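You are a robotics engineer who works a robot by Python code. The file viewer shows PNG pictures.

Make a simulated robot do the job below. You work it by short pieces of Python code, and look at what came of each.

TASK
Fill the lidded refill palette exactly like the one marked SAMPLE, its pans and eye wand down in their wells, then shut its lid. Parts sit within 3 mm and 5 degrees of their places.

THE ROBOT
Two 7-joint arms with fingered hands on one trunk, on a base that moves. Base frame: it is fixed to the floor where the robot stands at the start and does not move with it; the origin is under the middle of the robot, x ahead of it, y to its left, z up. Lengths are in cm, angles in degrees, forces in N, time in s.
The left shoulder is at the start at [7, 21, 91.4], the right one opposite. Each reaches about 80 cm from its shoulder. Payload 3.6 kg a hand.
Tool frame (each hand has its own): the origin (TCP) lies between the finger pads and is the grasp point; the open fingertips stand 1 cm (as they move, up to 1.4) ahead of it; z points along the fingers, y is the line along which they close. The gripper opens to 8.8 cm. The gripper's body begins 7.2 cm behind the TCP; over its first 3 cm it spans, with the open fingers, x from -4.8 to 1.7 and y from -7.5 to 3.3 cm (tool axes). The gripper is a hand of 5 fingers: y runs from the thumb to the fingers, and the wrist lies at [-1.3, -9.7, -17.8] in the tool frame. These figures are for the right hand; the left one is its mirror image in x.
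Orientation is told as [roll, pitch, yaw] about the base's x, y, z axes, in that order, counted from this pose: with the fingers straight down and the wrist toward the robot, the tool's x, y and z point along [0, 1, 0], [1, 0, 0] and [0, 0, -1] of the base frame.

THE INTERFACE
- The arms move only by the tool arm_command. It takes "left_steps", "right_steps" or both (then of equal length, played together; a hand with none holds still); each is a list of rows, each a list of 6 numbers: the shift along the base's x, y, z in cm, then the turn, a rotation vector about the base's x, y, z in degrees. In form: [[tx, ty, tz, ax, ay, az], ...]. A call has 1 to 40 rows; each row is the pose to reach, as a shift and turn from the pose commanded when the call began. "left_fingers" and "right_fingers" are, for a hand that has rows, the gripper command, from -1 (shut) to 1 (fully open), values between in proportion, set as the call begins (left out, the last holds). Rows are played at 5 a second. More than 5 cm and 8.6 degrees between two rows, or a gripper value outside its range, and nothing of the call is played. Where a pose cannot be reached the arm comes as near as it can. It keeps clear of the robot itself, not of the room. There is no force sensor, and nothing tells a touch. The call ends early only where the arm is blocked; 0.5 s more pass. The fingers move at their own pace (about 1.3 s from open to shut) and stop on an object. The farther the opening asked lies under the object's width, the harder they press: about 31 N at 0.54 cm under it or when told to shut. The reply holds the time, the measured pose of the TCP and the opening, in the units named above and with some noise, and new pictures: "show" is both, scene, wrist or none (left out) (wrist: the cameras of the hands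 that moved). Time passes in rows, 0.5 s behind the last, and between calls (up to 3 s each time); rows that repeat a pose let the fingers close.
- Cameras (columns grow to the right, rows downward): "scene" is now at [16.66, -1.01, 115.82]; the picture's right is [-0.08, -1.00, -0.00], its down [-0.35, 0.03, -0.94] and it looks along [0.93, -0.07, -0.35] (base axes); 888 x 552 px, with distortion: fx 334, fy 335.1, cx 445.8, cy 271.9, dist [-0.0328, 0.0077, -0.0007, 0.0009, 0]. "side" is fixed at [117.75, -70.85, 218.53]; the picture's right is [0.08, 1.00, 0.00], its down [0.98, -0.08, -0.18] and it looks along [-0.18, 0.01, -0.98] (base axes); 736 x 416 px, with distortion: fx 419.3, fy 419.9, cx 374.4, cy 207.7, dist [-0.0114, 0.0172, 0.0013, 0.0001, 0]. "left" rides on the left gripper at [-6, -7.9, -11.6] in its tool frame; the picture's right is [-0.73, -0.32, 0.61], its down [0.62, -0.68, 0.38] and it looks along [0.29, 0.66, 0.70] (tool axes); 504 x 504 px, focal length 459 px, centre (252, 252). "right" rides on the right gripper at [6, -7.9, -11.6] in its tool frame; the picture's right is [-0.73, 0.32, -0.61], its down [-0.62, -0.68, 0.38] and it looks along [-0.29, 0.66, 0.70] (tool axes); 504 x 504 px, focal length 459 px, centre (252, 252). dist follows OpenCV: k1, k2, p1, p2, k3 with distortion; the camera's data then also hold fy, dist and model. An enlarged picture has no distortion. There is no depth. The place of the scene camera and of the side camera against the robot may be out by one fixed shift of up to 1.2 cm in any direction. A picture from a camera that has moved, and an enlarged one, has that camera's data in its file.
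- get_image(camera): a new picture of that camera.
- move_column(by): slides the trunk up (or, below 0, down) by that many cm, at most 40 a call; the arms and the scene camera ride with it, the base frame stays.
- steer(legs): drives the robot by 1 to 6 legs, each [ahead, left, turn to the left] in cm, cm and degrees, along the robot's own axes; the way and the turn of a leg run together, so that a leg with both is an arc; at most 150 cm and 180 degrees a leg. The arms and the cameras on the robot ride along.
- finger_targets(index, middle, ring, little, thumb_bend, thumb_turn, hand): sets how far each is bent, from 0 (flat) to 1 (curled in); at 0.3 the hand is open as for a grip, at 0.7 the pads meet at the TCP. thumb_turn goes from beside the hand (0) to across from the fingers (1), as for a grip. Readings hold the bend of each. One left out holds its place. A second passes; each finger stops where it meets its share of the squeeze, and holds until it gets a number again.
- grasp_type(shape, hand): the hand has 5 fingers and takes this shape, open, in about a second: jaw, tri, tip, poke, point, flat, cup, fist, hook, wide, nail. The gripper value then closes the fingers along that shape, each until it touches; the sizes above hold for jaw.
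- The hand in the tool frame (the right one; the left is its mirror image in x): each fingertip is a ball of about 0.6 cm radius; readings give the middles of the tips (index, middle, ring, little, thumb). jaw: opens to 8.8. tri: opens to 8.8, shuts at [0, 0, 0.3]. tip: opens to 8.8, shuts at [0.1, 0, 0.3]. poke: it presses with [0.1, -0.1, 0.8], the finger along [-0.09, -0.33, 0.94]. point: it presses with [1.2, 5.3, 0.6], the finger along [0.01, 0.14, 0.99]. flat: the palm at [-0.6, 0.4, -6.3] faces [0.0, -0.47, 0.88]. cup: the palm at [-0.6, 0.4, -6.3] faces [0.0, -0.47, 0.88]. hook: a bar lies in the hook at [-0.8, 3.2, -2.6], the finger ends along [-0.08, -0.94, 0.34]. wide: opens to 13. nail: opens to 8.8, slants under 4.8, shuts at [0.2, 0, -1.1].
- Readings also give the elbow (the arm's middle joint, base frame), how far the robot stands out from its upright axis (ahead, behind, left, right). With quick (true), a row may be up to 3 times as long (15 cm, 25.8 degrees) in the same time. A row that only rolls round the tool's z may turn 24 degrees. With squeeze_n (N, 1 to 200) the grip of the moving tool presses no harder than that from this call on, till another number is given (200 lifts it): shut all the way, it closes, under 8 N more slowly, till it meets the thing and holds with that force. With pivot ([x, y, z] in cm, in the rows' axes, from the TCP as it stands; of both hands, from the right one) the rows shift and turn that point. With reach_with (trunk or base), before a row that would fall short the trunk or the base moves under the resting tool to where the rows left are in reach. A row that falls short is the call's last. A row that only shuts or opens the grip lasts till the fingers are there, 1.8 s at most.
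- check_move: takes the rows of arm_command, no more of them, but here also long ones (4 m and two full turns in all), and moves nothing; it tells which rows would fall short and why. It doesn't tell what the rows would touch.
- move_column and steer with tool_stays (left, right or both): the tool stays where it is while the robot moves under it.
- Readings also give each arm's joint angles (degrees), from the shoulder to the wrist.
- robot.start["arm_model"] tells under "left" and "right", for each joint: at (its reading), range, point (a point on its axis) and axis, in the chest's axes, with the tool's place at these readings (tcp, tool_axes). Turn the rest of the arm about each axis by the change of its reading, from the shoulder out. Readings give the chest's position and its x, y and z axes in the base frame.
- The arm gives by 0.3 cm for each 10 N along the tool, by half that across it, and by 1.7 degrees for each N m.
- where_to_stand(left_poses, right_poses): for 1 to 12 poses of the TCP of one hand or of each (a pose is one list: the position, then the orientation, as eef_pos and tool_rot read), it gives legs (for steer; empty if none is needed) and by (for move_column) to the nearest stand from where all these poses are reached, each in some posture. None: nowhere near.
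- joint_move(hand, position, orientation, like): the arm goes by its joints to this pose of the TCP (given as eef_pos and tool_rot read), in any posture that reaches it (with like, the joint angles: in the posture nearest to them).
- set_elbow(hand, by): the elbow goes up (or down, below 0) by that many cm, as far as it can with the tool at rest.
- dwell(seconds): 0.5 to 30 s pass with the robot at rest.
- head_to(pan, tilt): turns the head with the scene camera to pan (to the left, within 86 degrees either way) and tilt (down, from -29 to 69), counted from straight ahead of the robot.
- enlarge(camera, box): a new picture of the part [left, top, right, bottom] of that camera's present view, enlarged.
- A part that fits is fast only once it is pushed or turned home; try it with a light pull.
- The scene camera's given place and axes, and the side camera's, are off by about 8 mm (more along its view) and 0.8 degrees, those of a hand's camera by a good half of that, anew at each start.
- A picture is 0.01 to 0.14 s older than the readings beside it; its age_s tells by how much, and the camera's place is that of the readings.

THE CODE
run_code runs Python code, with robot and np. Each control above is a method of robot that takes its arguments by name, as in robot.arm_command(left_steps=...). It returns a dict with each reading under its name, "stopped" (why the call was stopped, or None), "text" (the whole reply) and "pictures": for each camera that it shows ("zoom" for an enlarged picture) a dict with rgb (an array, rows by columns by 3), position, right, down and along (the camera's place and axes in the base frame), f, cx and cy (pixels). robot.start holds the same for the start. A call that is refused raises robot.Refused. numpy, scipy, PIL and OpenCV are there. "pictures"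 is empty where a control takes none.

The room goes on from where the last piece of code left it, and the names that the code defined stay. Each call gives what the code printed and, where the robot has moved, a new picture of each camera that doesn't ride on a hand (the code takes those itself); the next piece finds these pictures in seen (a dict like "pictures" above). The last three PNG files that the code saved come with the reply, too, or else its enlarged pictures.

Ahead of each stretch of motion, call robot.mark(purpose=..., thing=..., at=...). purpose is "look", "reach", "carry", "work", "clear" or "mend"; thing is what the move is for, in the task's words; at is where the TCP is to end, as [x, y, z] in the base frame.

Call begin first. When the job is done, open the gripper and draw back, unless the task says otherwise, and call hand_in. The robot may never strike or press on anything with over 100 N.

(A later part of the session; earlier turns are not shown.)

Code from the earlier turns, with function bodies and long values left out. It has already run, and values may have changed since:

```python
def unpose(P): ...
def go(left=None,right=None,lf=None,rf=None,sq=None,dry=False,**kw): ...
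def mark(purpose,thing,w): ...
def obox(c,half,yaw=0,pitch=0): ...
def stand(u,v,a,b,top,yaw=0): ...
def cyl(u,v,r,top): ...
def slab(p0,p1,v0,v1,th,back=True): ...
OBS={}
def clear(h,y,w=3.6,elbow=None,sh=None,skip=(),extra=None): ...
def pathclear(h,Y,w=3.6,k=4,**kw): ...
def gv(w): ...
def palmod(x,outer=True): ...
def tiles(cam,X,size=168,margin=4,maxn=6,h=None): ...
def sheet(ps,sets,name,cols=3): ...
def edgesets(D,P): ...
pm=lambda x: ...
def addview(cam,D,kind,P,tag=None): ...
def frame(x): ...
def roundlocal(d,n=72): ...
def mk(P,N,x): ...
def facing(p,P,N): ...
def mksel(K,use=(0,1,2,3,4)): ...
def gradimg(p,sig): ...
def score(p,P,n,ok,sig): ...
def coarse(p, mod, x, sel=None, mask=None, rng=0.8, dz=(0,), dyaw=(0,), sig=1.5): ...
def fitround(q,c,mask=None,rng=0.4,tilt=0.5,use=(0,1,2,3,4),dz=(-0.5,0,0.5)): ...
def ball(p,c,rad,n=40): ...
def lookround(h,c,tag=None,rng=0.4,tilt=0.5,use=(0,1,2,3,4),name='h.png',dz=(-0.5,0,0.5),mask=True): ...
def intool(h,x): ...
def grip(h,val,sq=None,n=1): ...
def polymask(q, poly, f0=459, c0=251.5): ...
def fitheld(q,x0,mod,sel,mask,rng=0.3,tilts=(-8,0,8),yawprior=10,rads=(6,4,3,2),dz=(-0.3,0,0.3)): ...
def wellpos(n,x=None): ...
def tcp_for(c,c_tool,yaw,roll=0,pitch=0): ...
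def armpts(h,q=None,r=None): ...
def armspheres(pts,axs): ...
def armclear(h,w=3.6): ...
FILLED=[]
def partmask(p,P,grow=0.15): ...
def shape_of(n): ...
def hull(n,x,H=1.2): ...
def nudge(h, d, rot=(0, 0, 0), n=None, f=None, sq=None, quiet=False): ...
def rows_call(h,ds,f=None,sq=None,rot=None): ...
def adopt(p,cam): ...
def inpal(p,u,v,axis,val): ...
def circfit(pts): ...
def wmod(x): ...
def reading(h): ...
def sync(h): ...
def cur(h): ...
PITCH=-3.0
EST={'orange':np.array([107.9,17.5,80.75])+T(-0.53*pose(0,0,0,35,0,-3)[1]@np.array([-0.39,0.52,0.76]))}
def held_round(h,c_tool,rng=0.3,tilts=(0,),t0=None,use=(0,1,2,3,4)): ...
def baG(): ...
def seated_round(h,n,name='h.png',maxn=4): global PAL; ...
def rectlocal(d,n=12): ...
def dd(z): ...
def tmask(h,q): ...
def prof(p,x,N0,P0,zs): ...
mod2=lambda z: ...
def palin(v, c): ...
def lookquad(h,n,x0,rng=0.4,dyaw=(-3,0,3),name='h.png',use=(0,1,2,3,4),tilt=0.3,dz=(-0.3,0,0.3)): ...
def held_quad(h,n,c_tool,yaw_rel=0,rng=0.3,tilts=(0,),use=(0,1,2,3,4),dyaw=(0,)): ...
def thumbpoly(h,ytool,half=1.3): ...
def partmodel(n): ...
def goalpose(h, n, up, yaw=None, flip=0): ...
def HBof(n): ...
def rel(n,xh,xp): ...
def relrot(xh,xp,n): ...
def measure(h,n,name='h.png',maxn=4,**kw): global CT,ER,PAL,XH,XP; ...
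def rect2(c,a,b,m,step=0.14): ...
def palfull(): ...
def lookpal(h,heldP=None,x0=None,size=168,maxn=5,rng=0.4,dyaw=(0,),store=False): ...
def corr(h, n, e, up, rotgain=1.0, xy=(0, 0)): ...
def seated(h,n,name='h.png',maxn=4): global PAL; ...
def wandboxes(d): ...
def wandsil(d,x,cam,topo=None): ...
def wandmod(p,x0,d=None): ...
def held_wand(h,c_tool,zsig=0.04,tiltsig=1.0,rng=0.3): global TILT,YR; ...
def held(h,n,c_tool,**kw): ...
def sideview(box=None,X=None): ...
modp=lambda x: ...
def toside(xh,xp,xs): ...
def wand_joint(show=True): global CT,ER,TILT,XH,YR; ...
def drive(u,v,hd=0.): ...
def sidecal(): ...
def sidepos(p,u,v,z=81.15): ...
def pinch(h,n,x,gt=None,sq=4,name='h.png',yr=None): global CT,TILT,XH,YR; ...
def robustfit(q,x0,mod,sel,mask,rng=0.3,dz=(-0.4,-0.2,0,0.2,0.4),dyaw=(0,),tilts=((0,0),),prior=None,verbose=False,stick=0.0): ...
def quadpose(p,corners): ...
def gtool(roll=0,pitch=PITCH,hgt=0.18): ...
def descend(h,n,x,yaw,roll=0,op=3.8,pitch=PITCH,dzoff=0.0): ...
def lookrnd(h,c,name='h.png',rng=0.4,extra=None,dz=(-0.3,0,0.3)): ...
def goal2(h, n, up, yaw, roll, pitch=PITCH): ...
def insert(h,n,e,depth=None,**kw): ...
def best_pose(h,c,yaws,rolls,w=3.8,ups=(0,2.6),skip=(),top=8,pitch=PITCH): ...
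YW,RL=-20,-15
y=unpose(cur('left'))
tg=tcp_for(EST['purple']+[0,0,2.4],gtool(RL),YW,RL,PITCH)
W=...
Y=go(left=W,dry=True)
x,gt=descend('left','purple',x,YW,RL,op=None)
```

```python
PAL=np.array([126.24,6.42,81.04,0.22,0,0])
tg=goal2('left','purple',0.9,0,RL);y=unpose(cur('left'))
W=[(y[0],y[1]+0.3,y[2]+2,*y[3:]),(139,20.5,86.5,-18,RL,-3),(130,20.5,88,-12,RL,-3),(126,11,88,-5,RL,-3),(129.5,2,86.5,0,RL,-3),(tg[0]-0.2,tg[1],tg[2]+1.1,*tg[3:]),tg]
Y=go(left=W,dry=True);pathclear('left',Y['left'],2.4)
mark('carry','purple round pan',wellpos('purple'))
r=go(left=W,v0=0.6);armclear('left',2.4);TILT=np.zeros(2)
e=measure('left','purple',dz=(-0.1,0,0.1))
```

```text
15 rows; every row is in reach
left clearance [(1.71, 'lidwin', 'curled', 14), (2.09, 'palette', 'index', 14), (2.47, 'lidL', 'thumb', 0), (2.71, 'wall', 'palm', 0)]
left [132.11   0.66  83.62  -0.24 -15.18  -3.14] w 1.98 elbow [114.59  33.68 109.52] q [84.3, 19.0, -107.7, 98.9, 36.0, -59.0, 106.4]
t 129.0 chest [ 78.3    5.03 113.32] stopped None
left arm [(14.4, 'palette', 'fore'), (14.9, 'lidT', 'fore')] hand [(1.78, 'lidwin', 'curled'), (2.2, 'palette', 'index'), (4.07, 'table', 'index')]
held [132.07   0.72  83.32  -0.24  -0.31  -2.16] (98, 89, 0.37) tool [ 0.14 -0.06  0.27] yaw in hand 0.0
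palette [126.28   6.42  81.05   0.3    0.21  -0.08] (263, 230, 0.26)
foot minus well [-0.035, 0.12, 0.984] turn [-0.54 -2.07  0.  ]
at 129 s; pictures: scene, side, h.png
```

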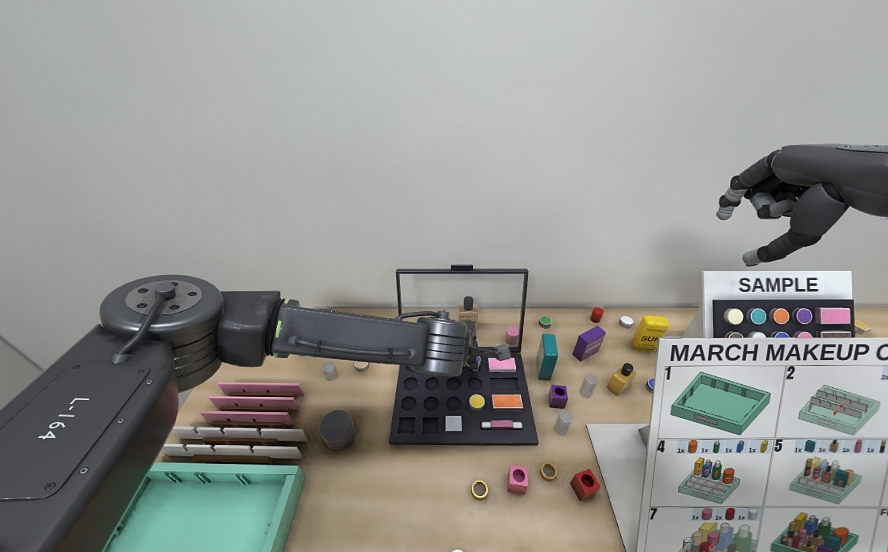

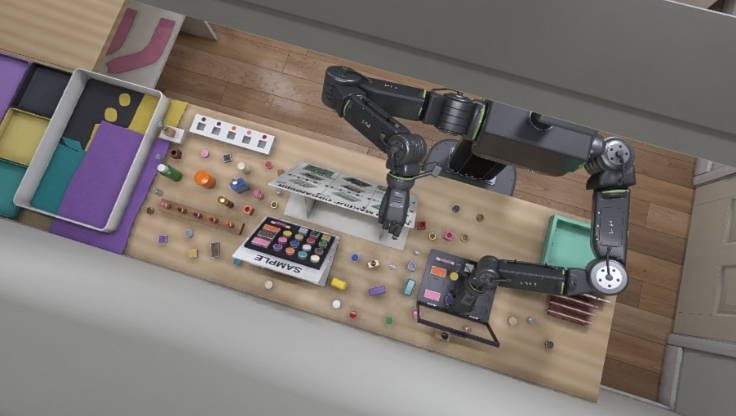

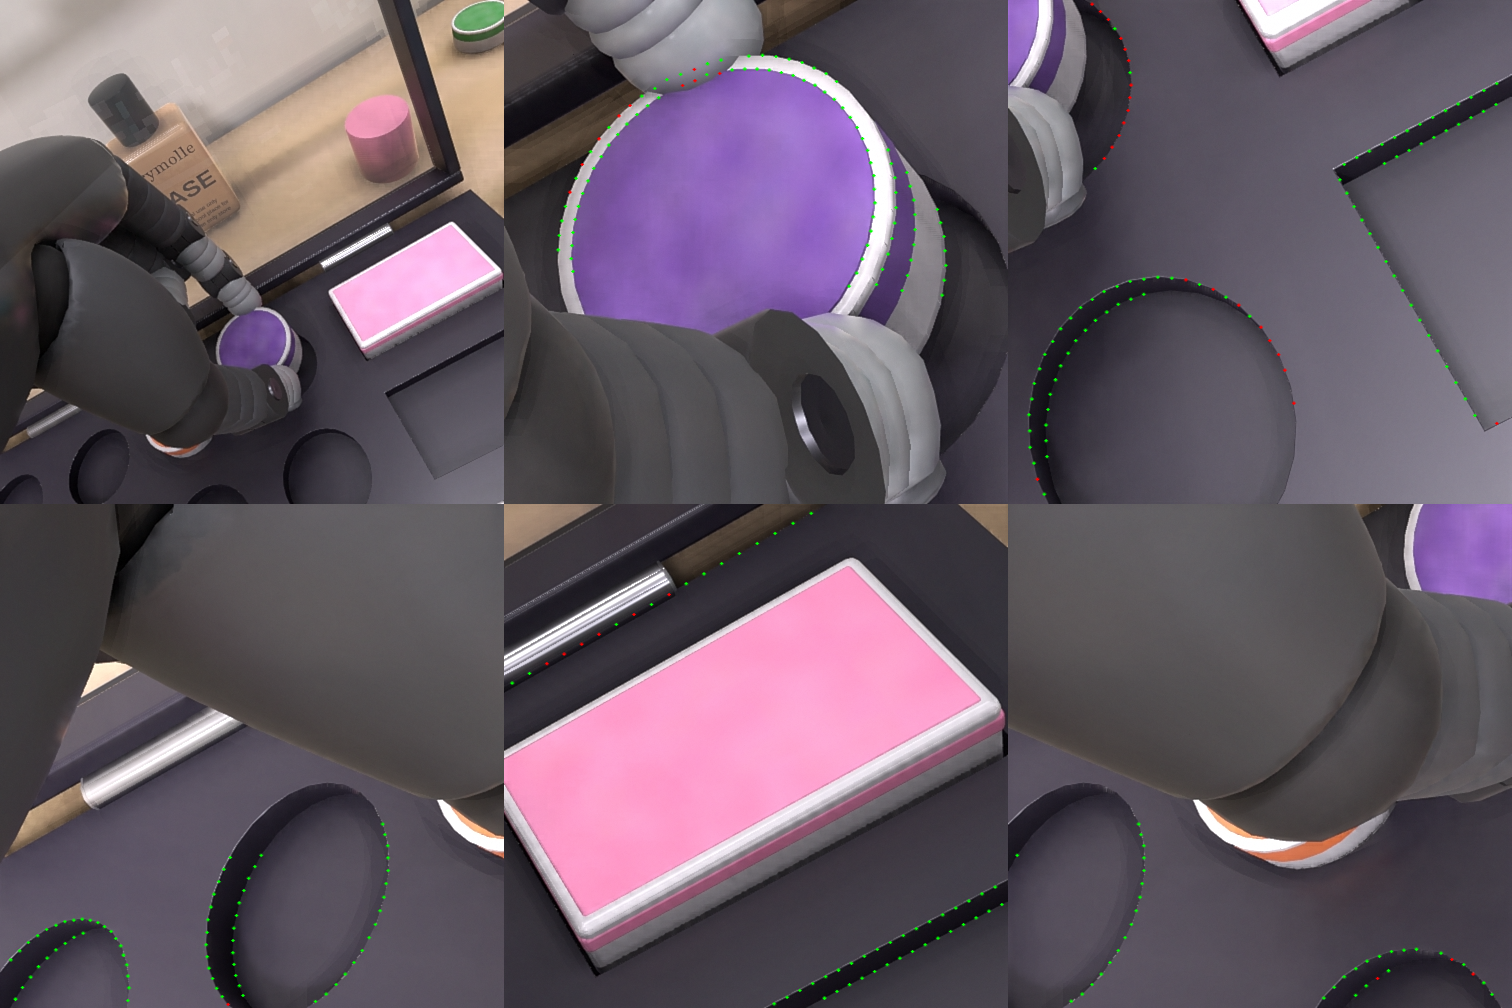

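```python
import inspect
mark('carry','purple round pan',(132.11,0.6,82.2))
e=insert('left','purple',e,dz=())
```

```text
t 129.8 left [132.14   0.58  82.79  -0.1  -14.61  -1.09] moved [ 0.03 -0.08 -0.82] asked [ 0.09 -0.13 -0.87] w 1.98
held [132.09   0.65  82.5   -0.1    0.18  -0.14] (99, 85, 0.32) tool [ 0.14 -0.06  0.27] yaw in hand 0.0
palette [126.16   6.36  81.1    0.45   0.23  -0.03] (255, 204, 0.24)
foot minus well [0.042, 0.096, 0.116] turn [-0.05 -0.11  0.  ]
t 130.4 left [132.18   0.47  82.6   -0.22 -14.64  -1.11] moved [ 0.04 -0.11 -0.2 ] asked [-0.04 -0.08 -0.  ] w 1.98
held [132.13   0.54  82.3   -0.22   0.15  -0.2 ] (98, 86, 0.29) tool [ 0.14 -0.05  0.27] yaw in hand 0.0
palette [126.2    6.33  80.97   0.32   0.21  -0.05] (236, 205, 0.23)
foot minus well [0.057, 0.027, 0.046] turn [-0.06 -0.15  0.  ]
t 131.3 left [132.14   0.55  82.34  -0.19 -14.61  -1.2 ] moved [-0.04  0.07 -0.26] asked [-0.05 -0.02 -0.39] w 1.98
held [132.11   0.62  82.02  -0.19   0.34  -0.26] (64, 62, 0.17) tool [ 0.15 -0.04  0.29] yaw in hand 0.0
palette [126.24   6.41  81.03   0.32   0.14  -0.02] (226, 190, 0.34)
foot minus well [-0.009, 0.028, -0.295] turn [ 0.19 -0.25  0.  ]
at 131 s; pictures: scene, side, z0.png, h.png
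```

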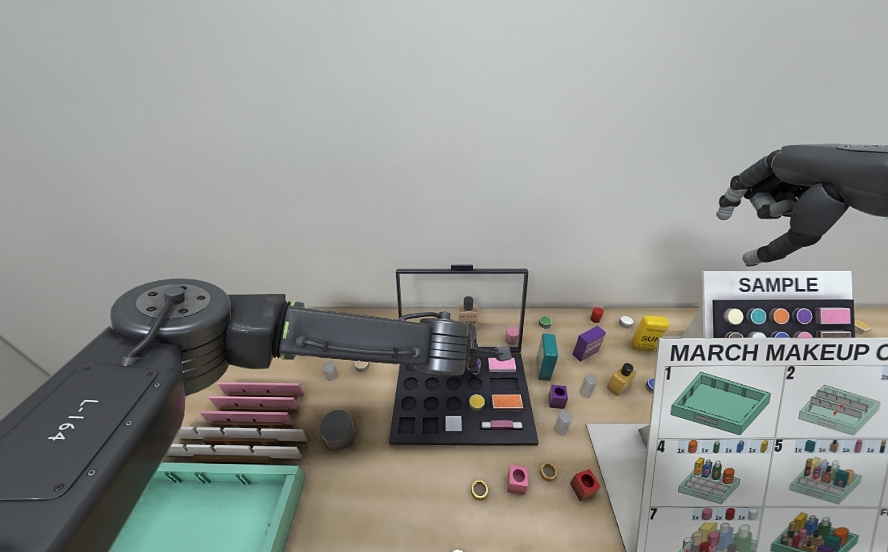

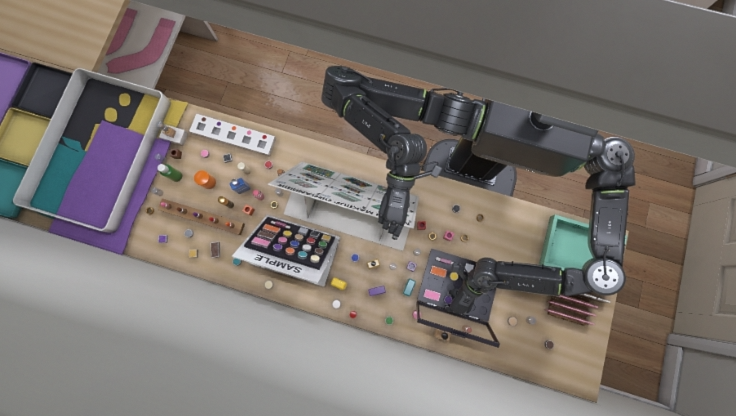

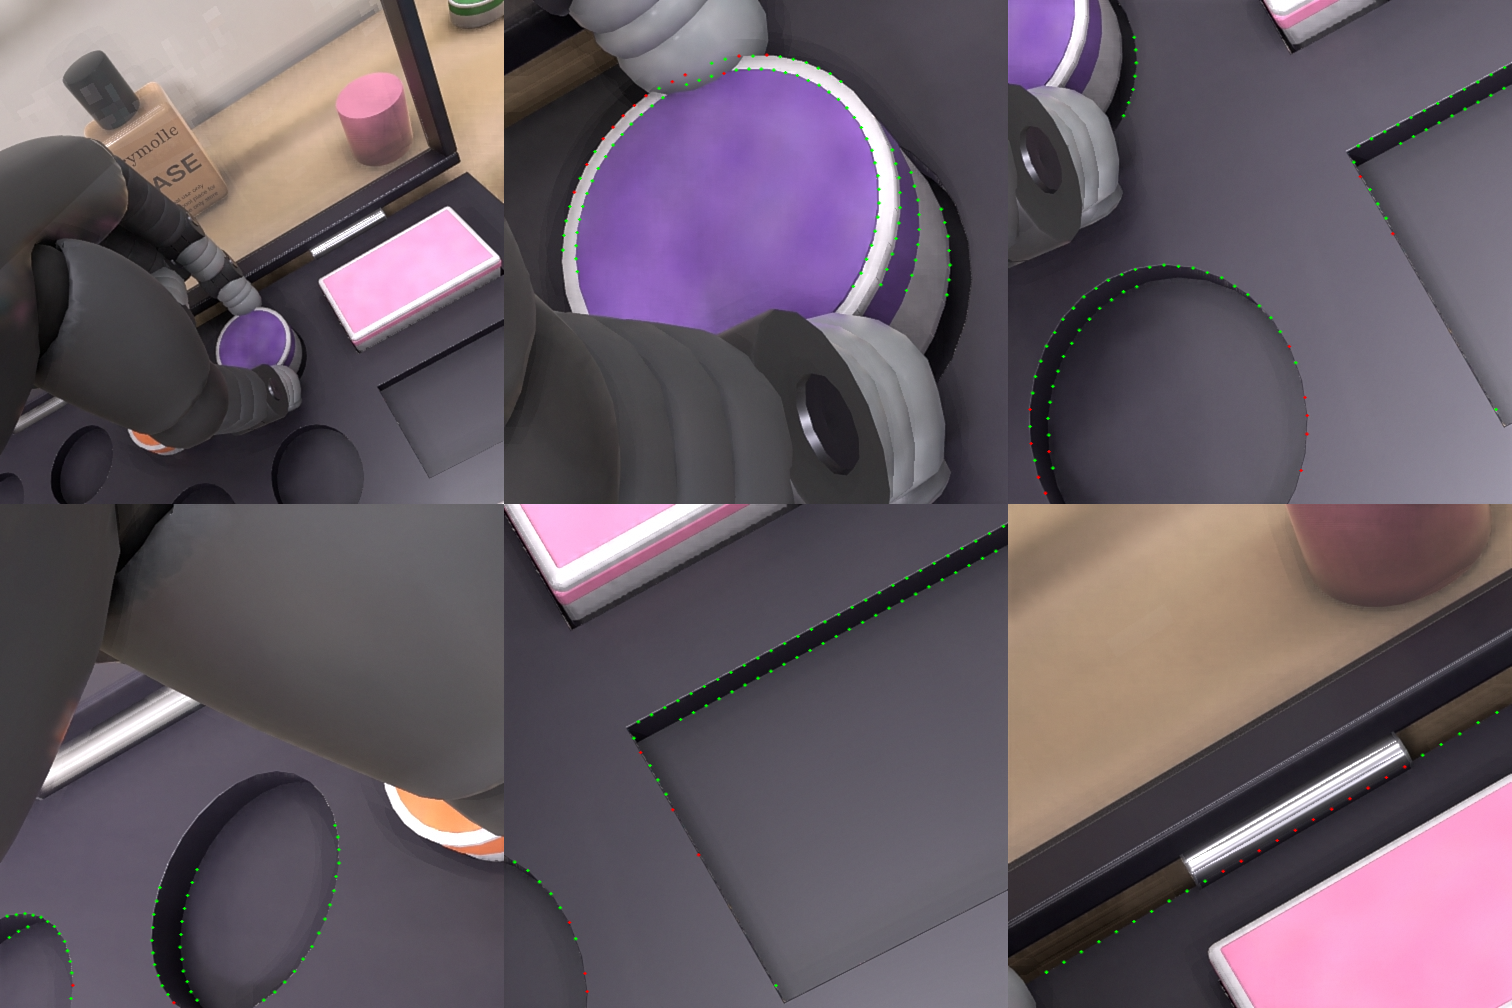

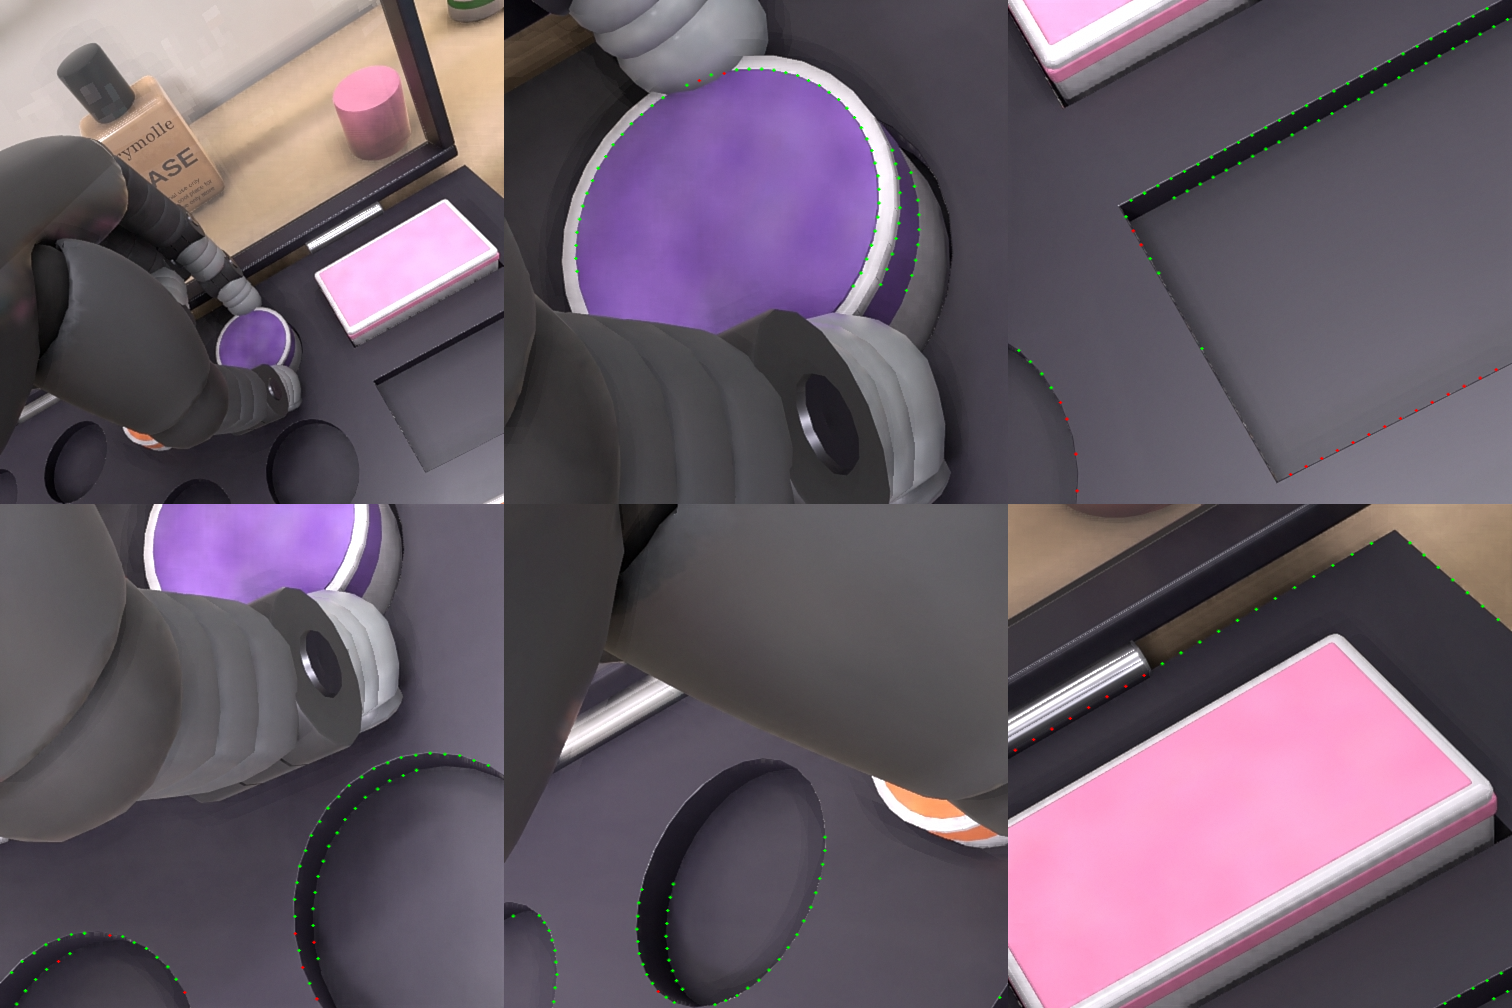

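```python
mark('clear','purple round pan',unpose(cur('left')))
grip('left',gv(3.4));seated('left','purple');FILLED.append('purple')
print(EST['tan'],EST['brown'])
best_pose('left',EST['tan'],(-40,-30,-20,0),(0,-15,-25),top=12)
```

```text
t 133.0 w 3.37 tips [0.01, 2.33, 0.39] [0.12, -2.5, 0.34] [132.13   0.54  82.32  -0.19 -14.62  -1.18]
palette [126.25   6.4   81.06   0.33   0.17  -0.02] (222, 186, 0.33)
purple top minus well [-0.033, 0.025, 0.847] turn [ 0.   -0.32  0.  ] (103, 103, 0.21)
[132.49  22.22  81.15] [136.    35.15  81.15]
(2.06, -20, 0, [(2.06, 'clear1', 'thumb'), (2.32, 'clear1', 'tips'), (5.62, 'lidL', 'index')])
(1.87, 0, 0, [(1.87, 'clear1', 'curled'), (3.19, 'clear1', 'tips'), (6.19, 'lidL', 'palm')])
(1.57, -30, 0, [(1.57, 'clear1', 'thumb'), (1.9, 'clear1', 'tips'), (5.22, 'lidL', 'index')])
(1.35, -20, -15, [(1.35, 'clear1', 'thumb'), (2.23, 'clear1', 'tips'), (6.05, 'lidL', 'tips')])
(1.1, -40, 0, [(1.1, 'clear1', 'thumb'), (1.53, 'clear1', 'tips'), (4.91, 'lidL', 'index')])
(0.95, -30, -15, [(0.95, 'clear1', 'thumb'), (1.82, 'clear1', 'tips'), (5.66, 'lidL', 'index')])
(0.81, -20, -25, [(0.81, 'clear1', 'thumb'), (2.07, 'clear1', 'tips'), (5.14, 'pinkdiv', 'flange')])
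(0.75, 0, -15, [(0.75, 'clear1', 'curled'), (3.07, 'clear1', 'curled'), (5.81, 'pinkdiv', 'palm')])
(0.61, -40, -15, [(0.61, 'clear1', 'thumb'), (1.48, 'clear1', 'tips'), (5.26, 'lidL', 'index')])
(0.5, -30, -25, [(0.5, 'clear1', 'thumb'), (1.71, 'clear1', 'tips'), (5.62, 'pinkdiv', 'flange')])
(0.32, -40, -25, [(0.32, 'clear1', 'thumb'), (1.38, 'clear1', 'tips'), (5.35, 'lidL', 'tips')])
(0.1, 0, -25, [(0.1, 'clear1', 'curled'), (2.42, 'clear1', 'curled'), (4.43, 'pinkdiv', 'palm')])
at 133 s; pictures: scene, side, h.png
```

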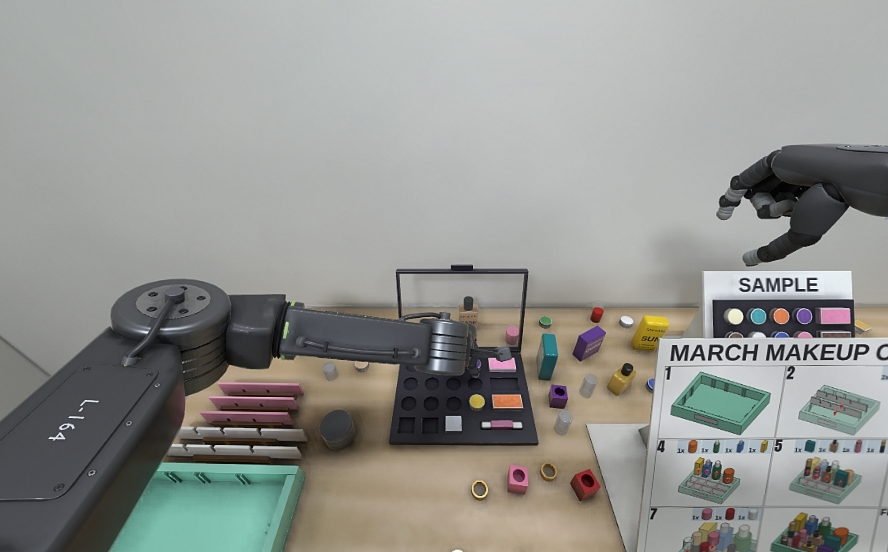

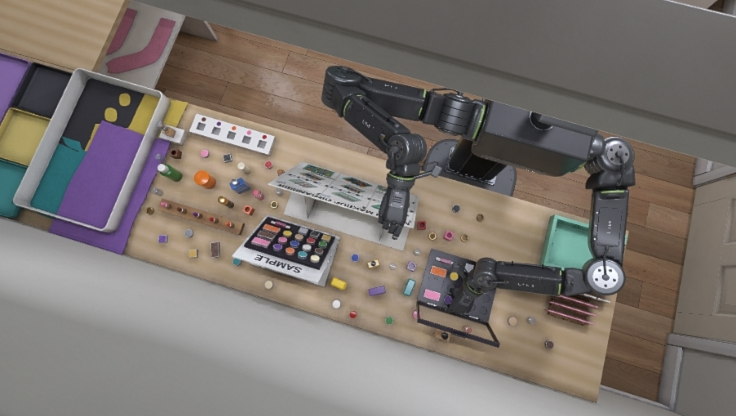

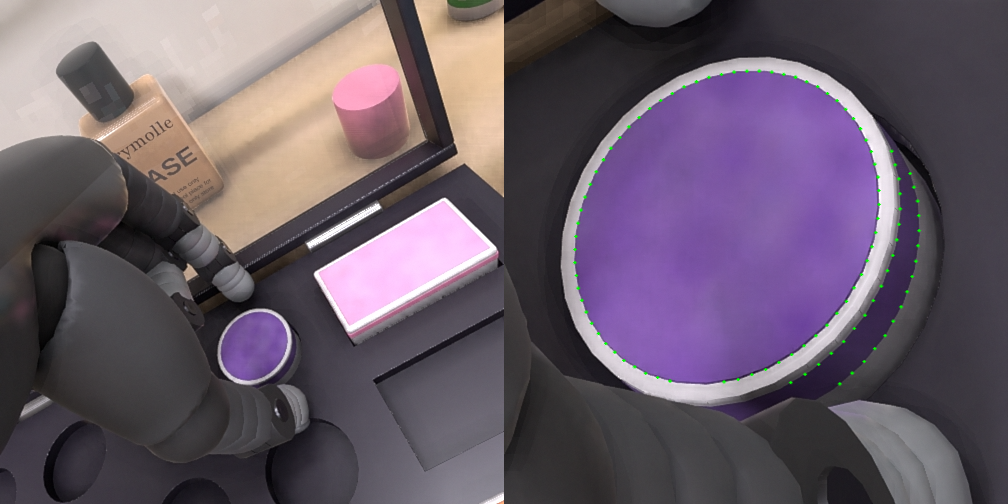

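```python
def fillobs():
    for n in list(OBS):
        if n.startswith('in_'): del OBS[n]
    for n in FILLED:
        c=wellpos(n);s=shape_of(n)
        OBS['in_'+n]=cyl(c[0],c[1],1.3,c[2]+0.85) if s=='round' else stand(c[0],c[1],*{'sq':(2.6,2.6),'rect':(2.6,5.0),'wand':(1.2,6.7)}[s],c[2]+0.85,0.3)
fillobs()
print([k for k in OBS])
best_pose('left',wellpos('tan')+[0,0,0.95],(-60,-50,-45,-40,-35),(0,-10,-15),w=3.3,top=12)
Y=go(left=[(131.6,0.7,85.5,0,-14,-2),(127,10,89,-8,-8,-3),(129,20,87,-18,-2,-3),tcp_for(EST['tan'][:3]+[0,0,2.5],gtool(0),-20,0,PITCH)],dry=True,v0=0.7);pathclear('left',Y['left'],3.8,k=6)
```

```text
['table', 'wall', 'palette', 'lidwin', 'lidL', 'lidR', 'lidT', 'card', 'fin0', 'fin1', 'board', 'sample', 'sbase', 'tealbox', 'purplecube', 'pinkcube', 'redcube', 'purplebox', 'goldbottle', 'yellowbox', 'basebottle', 'tray', 'greydiv', 'pinkdiv', 'jar', 'clear1', 'clear2', 'clear3', 'lipstick', 'pinkcyl', 'goldcap', 'redcap', 'ring1', 'ring2', 'ring3', 'lidtab', 'in_yellow', 'in_orange', 'in_pinkrect', 'in_wand', 'in_orangerect', 'in_silversq', 'in_purple']
(0.63, -50, -15, [(0.63, 'in_silversq', 'tips'), (0.79, 'in_yellow', 'tips'), (2.28, 'in_silversq', 'tips')])
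(0.61, -50, -10, [(0.61, 'in_silversq', 'tips'), (0.78, 'in_yellow', 'tips'), (2.27, 'in_silversq', 'tips')])
(0.57, -50, 0, [(0.57, 'in_silversq', 'tips'), (0.75, 'in_yellow', 'tips'), (2.26, 'in_silversq', 'tips')])
(0.44, -60, -15, [(0.44, 'in_yellow', 'tips'), (1.02, 'in_silversq', 'tips'), (2.42, 'in_yellow', 'tips')])
(0.44, -45, -15, [(0.44, 'in_silversq', 'tips'), (0.98, 'in_yellow', 'tips'), (2.2, 'in_silversq', 'tips')])
(0.43, -60, -10, [(0.43, 'in_yellow', 'tips'), (1.0, 'in_silversq', 'tips'), (2.42, 'in_yellow', 'tips')])
(0.42, -45, -10, [(0.42, 'in_silversq', 'tips'), (0.97, 'in_yellow', 'tips'), (2.2, 'in_silversq', 'tips')])
(0.4, -60, 0, [(0.4, 'in_yellow', 'tips'), (0.96, 'in_silversq', 'tips'), (2.41, 'in_yellow', 'tips')])
(0.38, -45, 0, [(0.38, 'in_silversq', 'tips'), (0.93, 'in_yellow', 'tips'), (2.19, 'in_silversq', 'tips')])
(0.26, -40, -15, [(0.26, 'in_silversq', 'tips'), (1.17, 'in_yellow', 'tips'), (2.14, 'in_silversq', 'tips')])
(0.24, -40, -10, [(0.24, 'in_silversq', 'tips'), (1.16, 'in_yellow', 'tips'), (2.14, 'in_silversq', 'tips')])
(0.21, -40, 0, [(0.21, 'in_silversq', 'tips'), (1.12, 'in_yellow', 'tips'), (2.13, 'in_silversq', 'tips')])
12 rows; every row is in reach
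left clearance [(0.81, 'in_purple', 'tips', 0), (1.36, 'lidwin', 'index', 0), (1.51, 'palette', 'index', 0), (2.3, 'clear1', 'tips', 11), (2.43, 'in_pinkrect', 'tips', 0), (2.85, 'in_orange', 'curled', 0)]
at 133 s; pictures: scene, side
```

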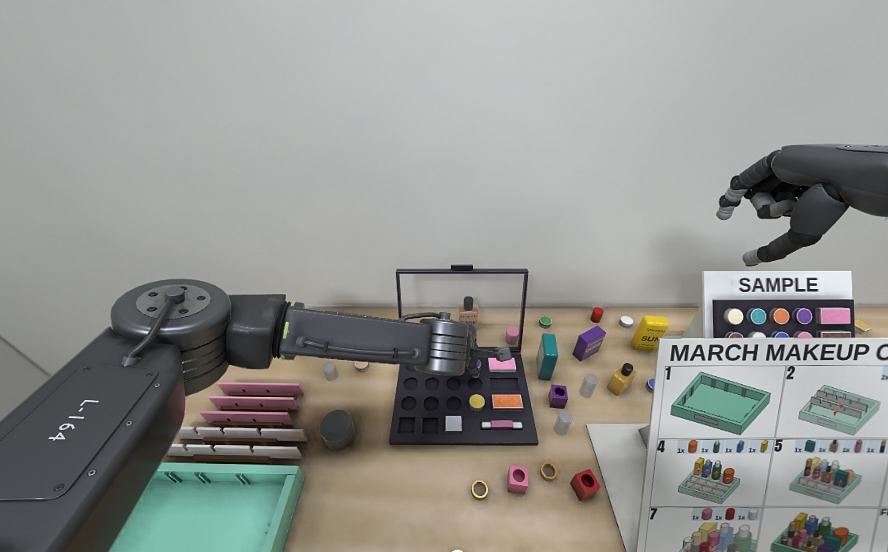

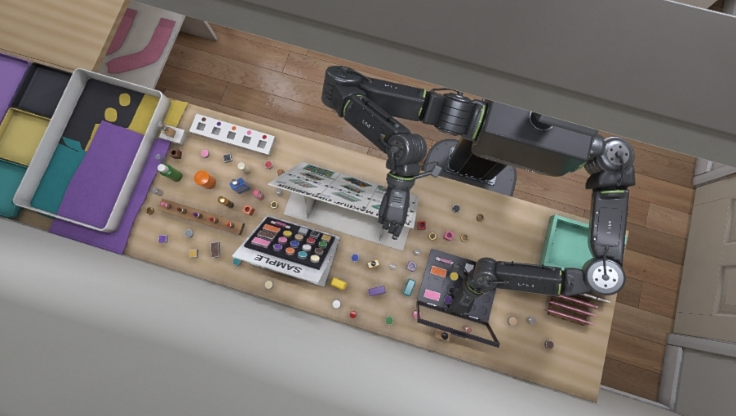

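```python
YW,RL=-20,0
hv=tcp_for(EST['tan'][:3]+[0,0,2.5],gtool(RL),YW,RL,PITCH)
mark('reach','tan round pan',hv)
go(left=[(131.6,0.7,85.5,0,-14,-2),(127,10,89,-8,-8,-3),(129,20,87,-18,-2,-3),hv],lf=gv(3.75),v0=0.7)
x,q,s_=lookrnd('left',EST['tan']);armclear('left')
```

```text
left [132.56  22.04  84.09 -20.04  -0.28  -2.88] w 3.63 elbow [106.8   47.92 114.52] q [95.7, 49.6, -120.0, 108.4, 45.2, -38.5, 65.1]
t 136.6 chest [ 78.28   5.11 113.36] stopped None
round [132.51  22.07  81.34  -0.     0.18  -0.39] (149, 147, 0.31)
left arm [(13.4, 'greydiv', 'fore'), (14.2, 'jar', 'fore')] hand [(2.52, 'clear1', 'tips'), (4.58, 'table', 'index'), (5.6, 'lidL', 'index')]
at 137 s; pictures: scene, side, h.png
```

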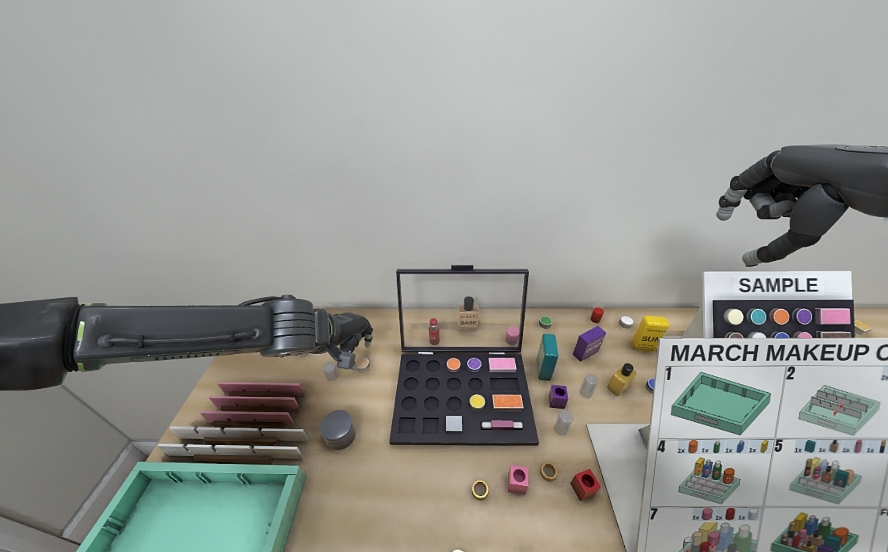

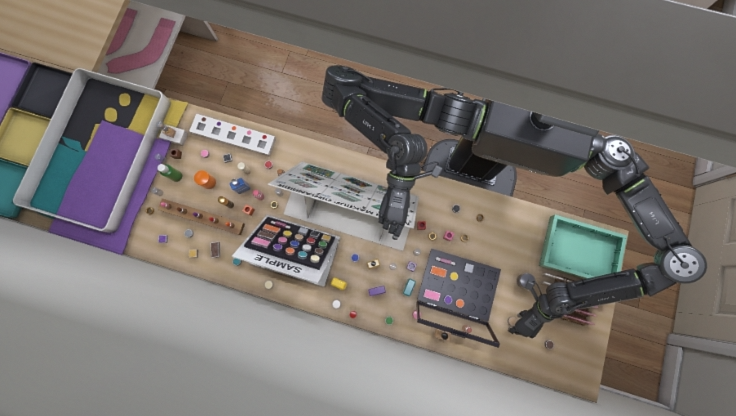

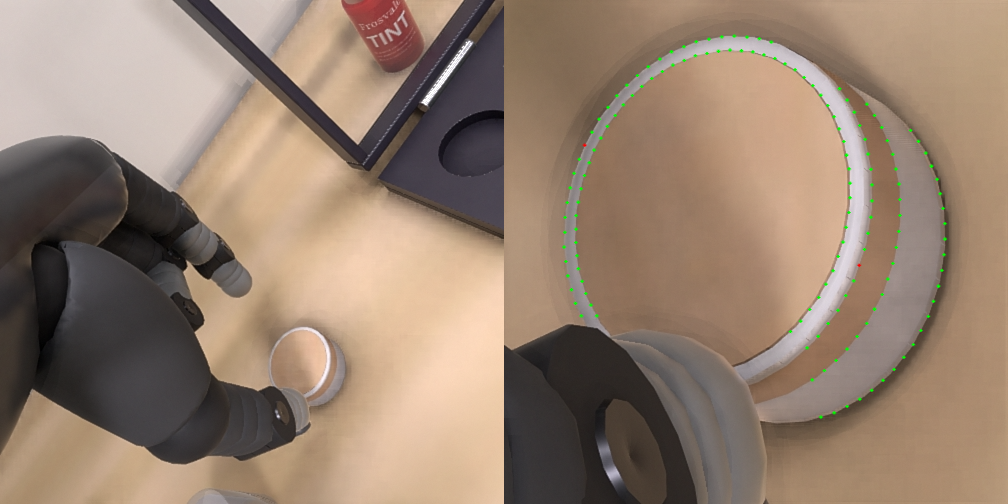

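```python
mark('reach','tan round pan',tcp_for(x[:3],gtool(RL),YW,RL,PITCH))
x,gt=descend('left','tan',x,YW,RL,op=None,dzoff=-0.03)
ct=intool('left',x)[0]
if np.linalg.norm(ct-gt)<0.35: pinch('left','tan',x,gt)
```

```text
left [132.5   22.17  81.61 -19.99   0.41  -3.1 ] w 3.63 elbow [107.02  47.36 112.94] q [92.3, 48.5, -120.4, 106.6, 39.6, -37.4, 68.5]
t 138.0 chest [ 78.12   5.04 113.37] stopped None
round [132.44  22.1   81.3   -0.     0.14  -0.4 ] (184, 177, 0.32)
before [-0.09 -0.04  0.31] want [ 0.   -0.01  0.32]
t 139.9 left [132.34  21.97  81.39 -20.15   0.45  -3.06] moved [-0.16 -0.2  -0.22] asked [-0.06 -0.07  0.  ] w 1.99
tips [-0.06, 1.56, 0.34] [0.01, -1.86, 0.33]
held [132.34  21.96  81.22 -20.15  -0.02  -0.37] (119, 109, 0.32) tool [-0.01 -0.    0.17] yaw in hand 0.0
at 140 s; pictures: scene, side, z0.png, h.png
```

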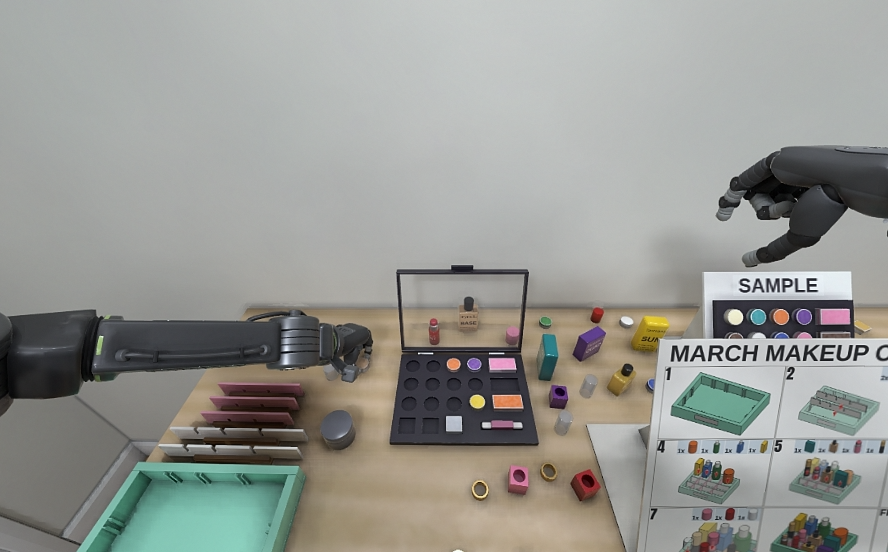

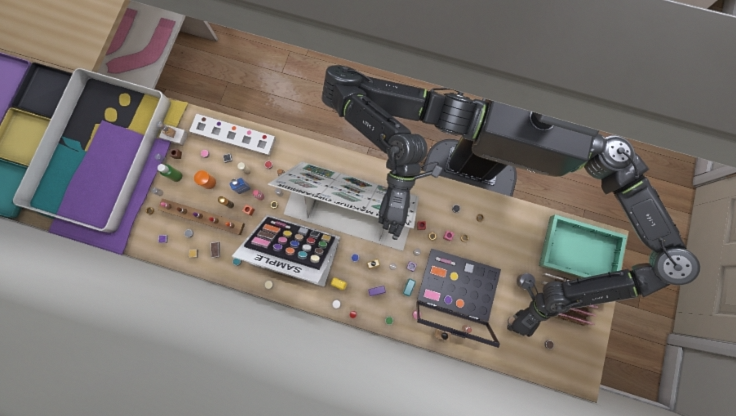

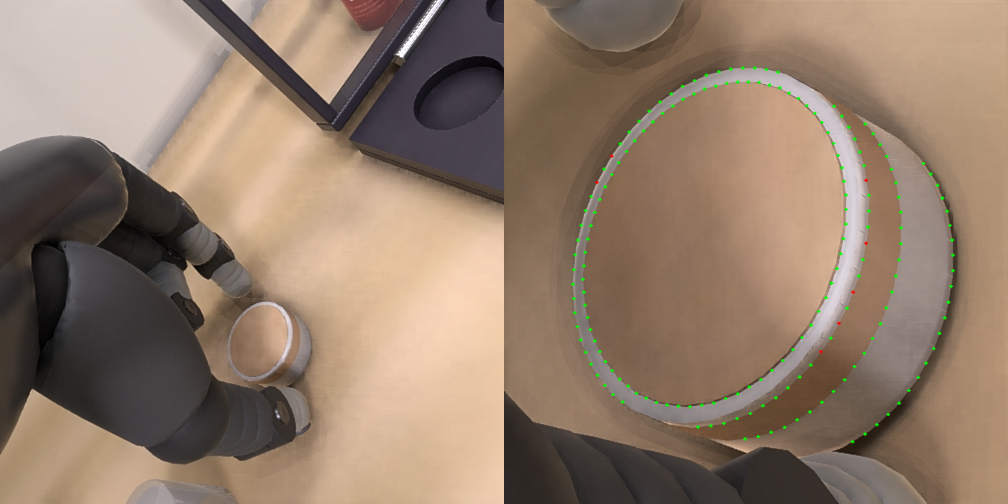

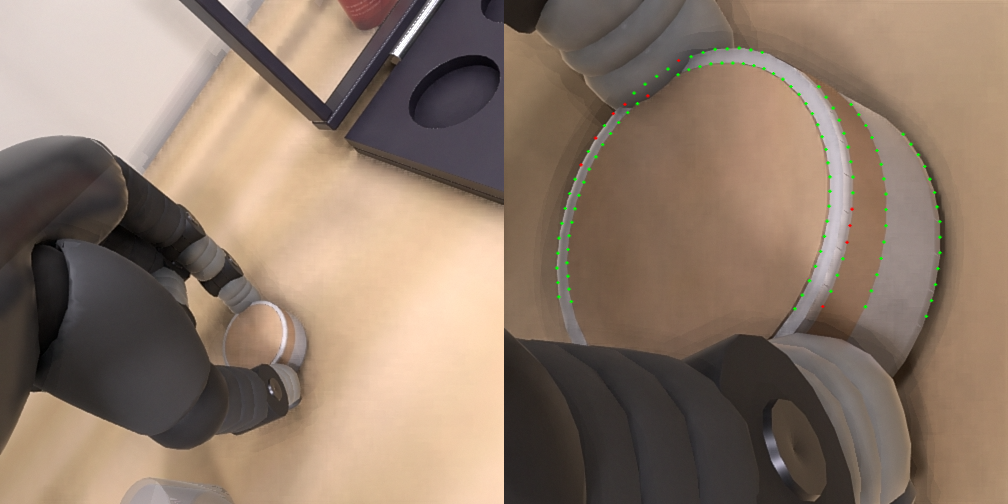

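```python
g=goal2('left','tan',0.9,-50,0)
W=[(132.2,21.7,84,-20,0,-3),(128,13,86.5,-36,0,-3),(g[0]+0.2,g[1]+0.5,g[2]+1.6,-49,0,-3),g]
Y=go(left=W,dry=True,v0=0.7);pathclear('left',Y['left'],2.0,k=6)
mark('carry','tan round pan',g)
go(left=W,v0=0.7);TILT=np.zeros(2)
e=measure('left','tan',dz=(-0.1,0,0.1))
```

```text
10 rows; every row is in reach
left clearance [(1.29, 'in_silversq', 'tips', 9), (1.46, 'in_yellow', 'tips', 9), (2.01, 'palette', 'index', 9), (2.52, 'table', 'index', 0), (2.58, 'clear1', 'thumb', 0), (3.94, 'lidL', 'curled', 3)]
left [124.21   4.62  83.68 -49.74   0.14  -2.85] w 2.04 elbow [112.65  39.38 113.44] q [93.2, 30.1, -117.9, 113.5, 43.3, -36.6, 60.3]
t 142.6 chest [ 78.2    4.89 113.46] stopped None
held [124.24   4.64  83.53 -49.74  -0.17   0.03] (116, 106, 0.33) tool [ 0.04 -0.01  0.15] yaw in hand 0.0
palette [126.1    6.39  81.1    0.16   0.07  -0.13] (516, 511, 0.19)
foot minus well [0.079, 0.204, 1.137] turn [-0.17  0.28  0.  ]
at 143 s; pictures: scene, side, h.png
```

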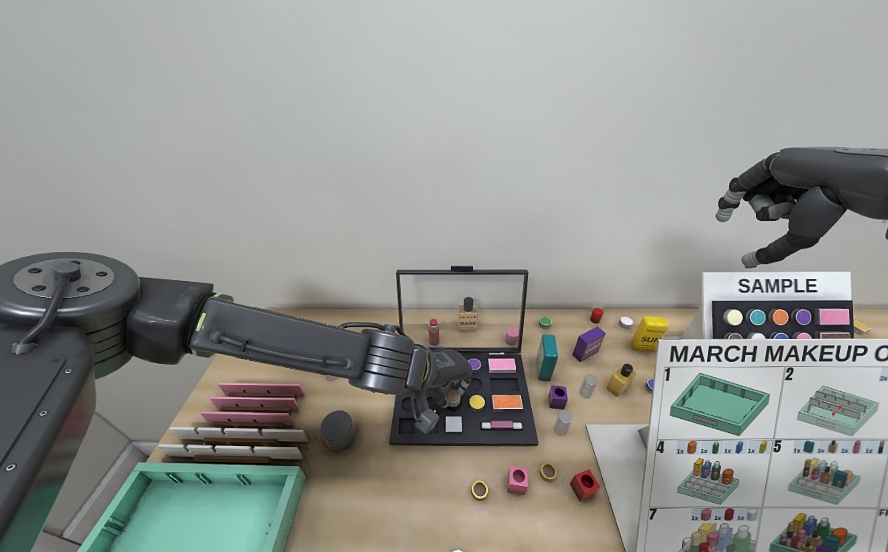

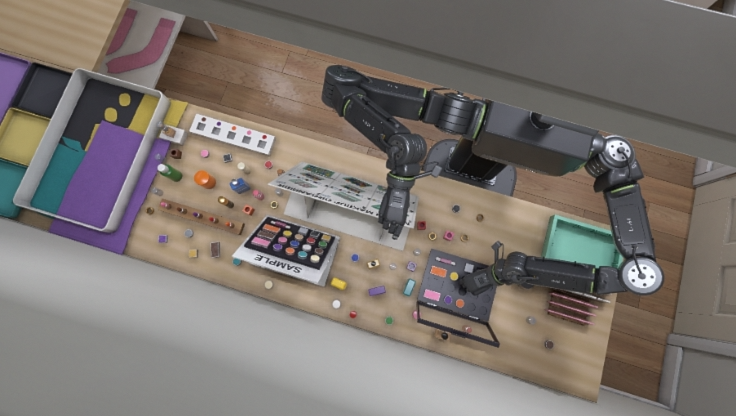

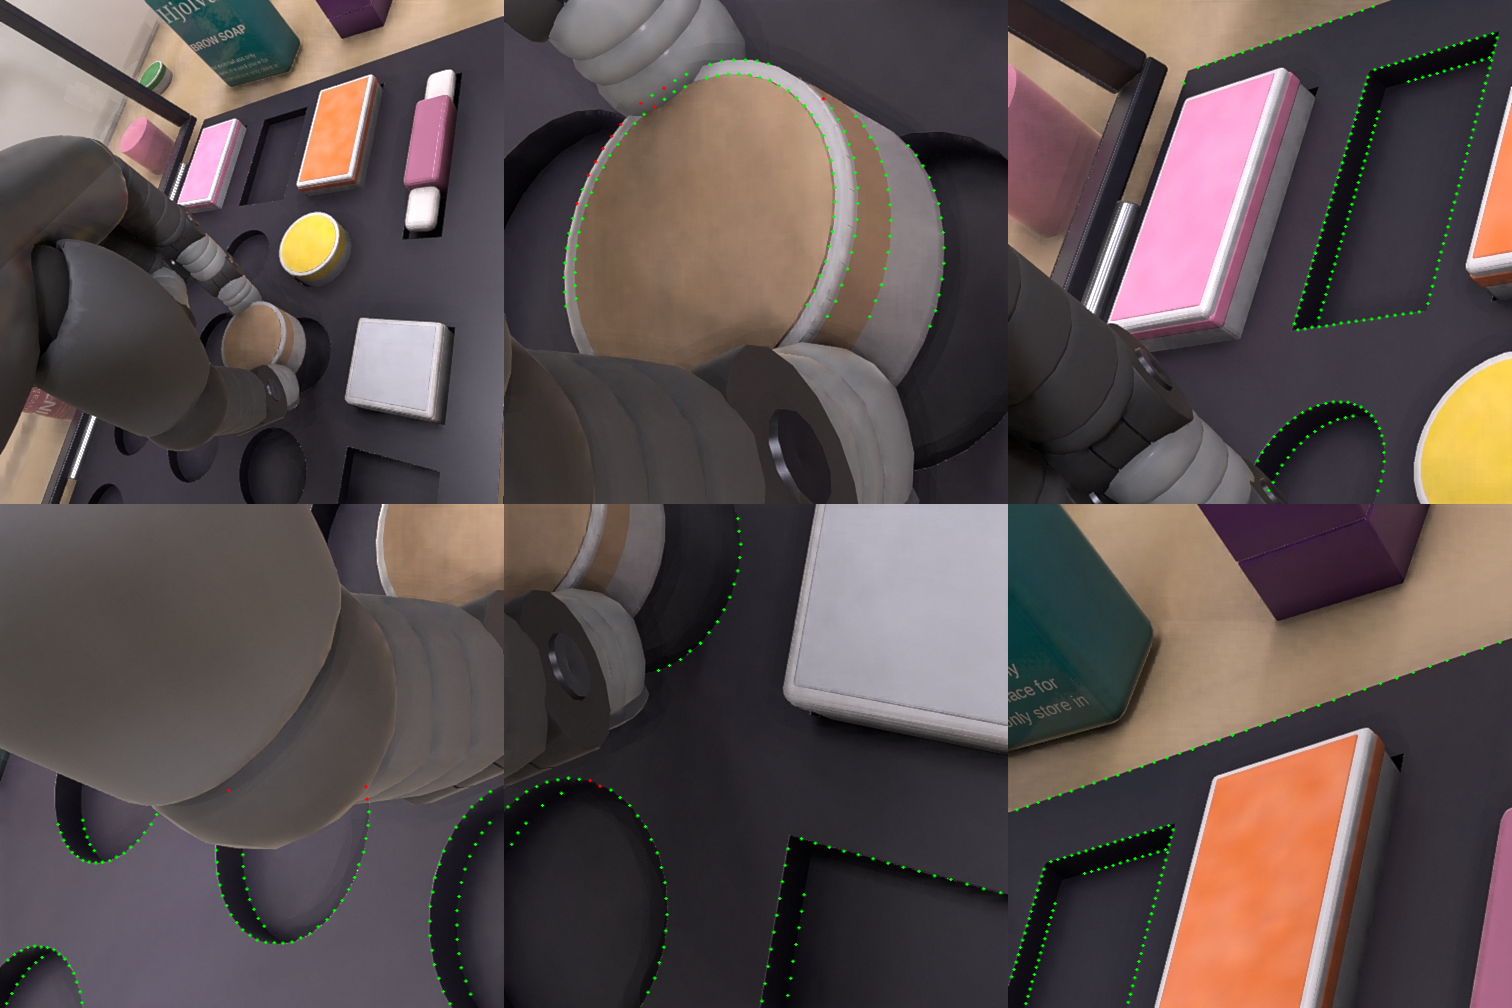

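```python
e=insert('left','tan',e,dz=())
```

```text
t 143.4 left [124.37   4.41  82.52 -49.68   0.11  -2.94] moved [ 0.16 -0.2  -1.16] asked [-0.08 -0.2  -1.02] w 2.03
held [124.39   4.44  82.38 -49.68  -0.27  -0.  ] (118, 106, 0.36) tool [ 0.03 -0.01  0.14] yaw in hand 0.0
palette [126.24   6.38  80.96   0.21  -0.    -0.17] (474, 470, 0.18)
foot minus well [0.088, 0.005, 0.127] turn [-0.17  0.37  0.  ]
t 144.2 left [124.18   4.45  82.46 -49.71   0.12  -2.95] moved [-0.19  0.04 -0.06] asked [-0.07 -0.   -0.34] w 2.09
held [124.28   4.46  82.27 -49.71   0.44  -0.65] (47, 37, 0.52) tool [0.08 0.05 0.2 ] yaw in hand 0.0
palette [126.17   6.45  81.18   0.16   0.02  -0.14] (451, 442, 0.19)
foot minus well [0.071, -0.044, -0.212] turn [-0.23 -0.62  0.  ]
at 144 s; pictures: scene, side, z0.png, h.png
```

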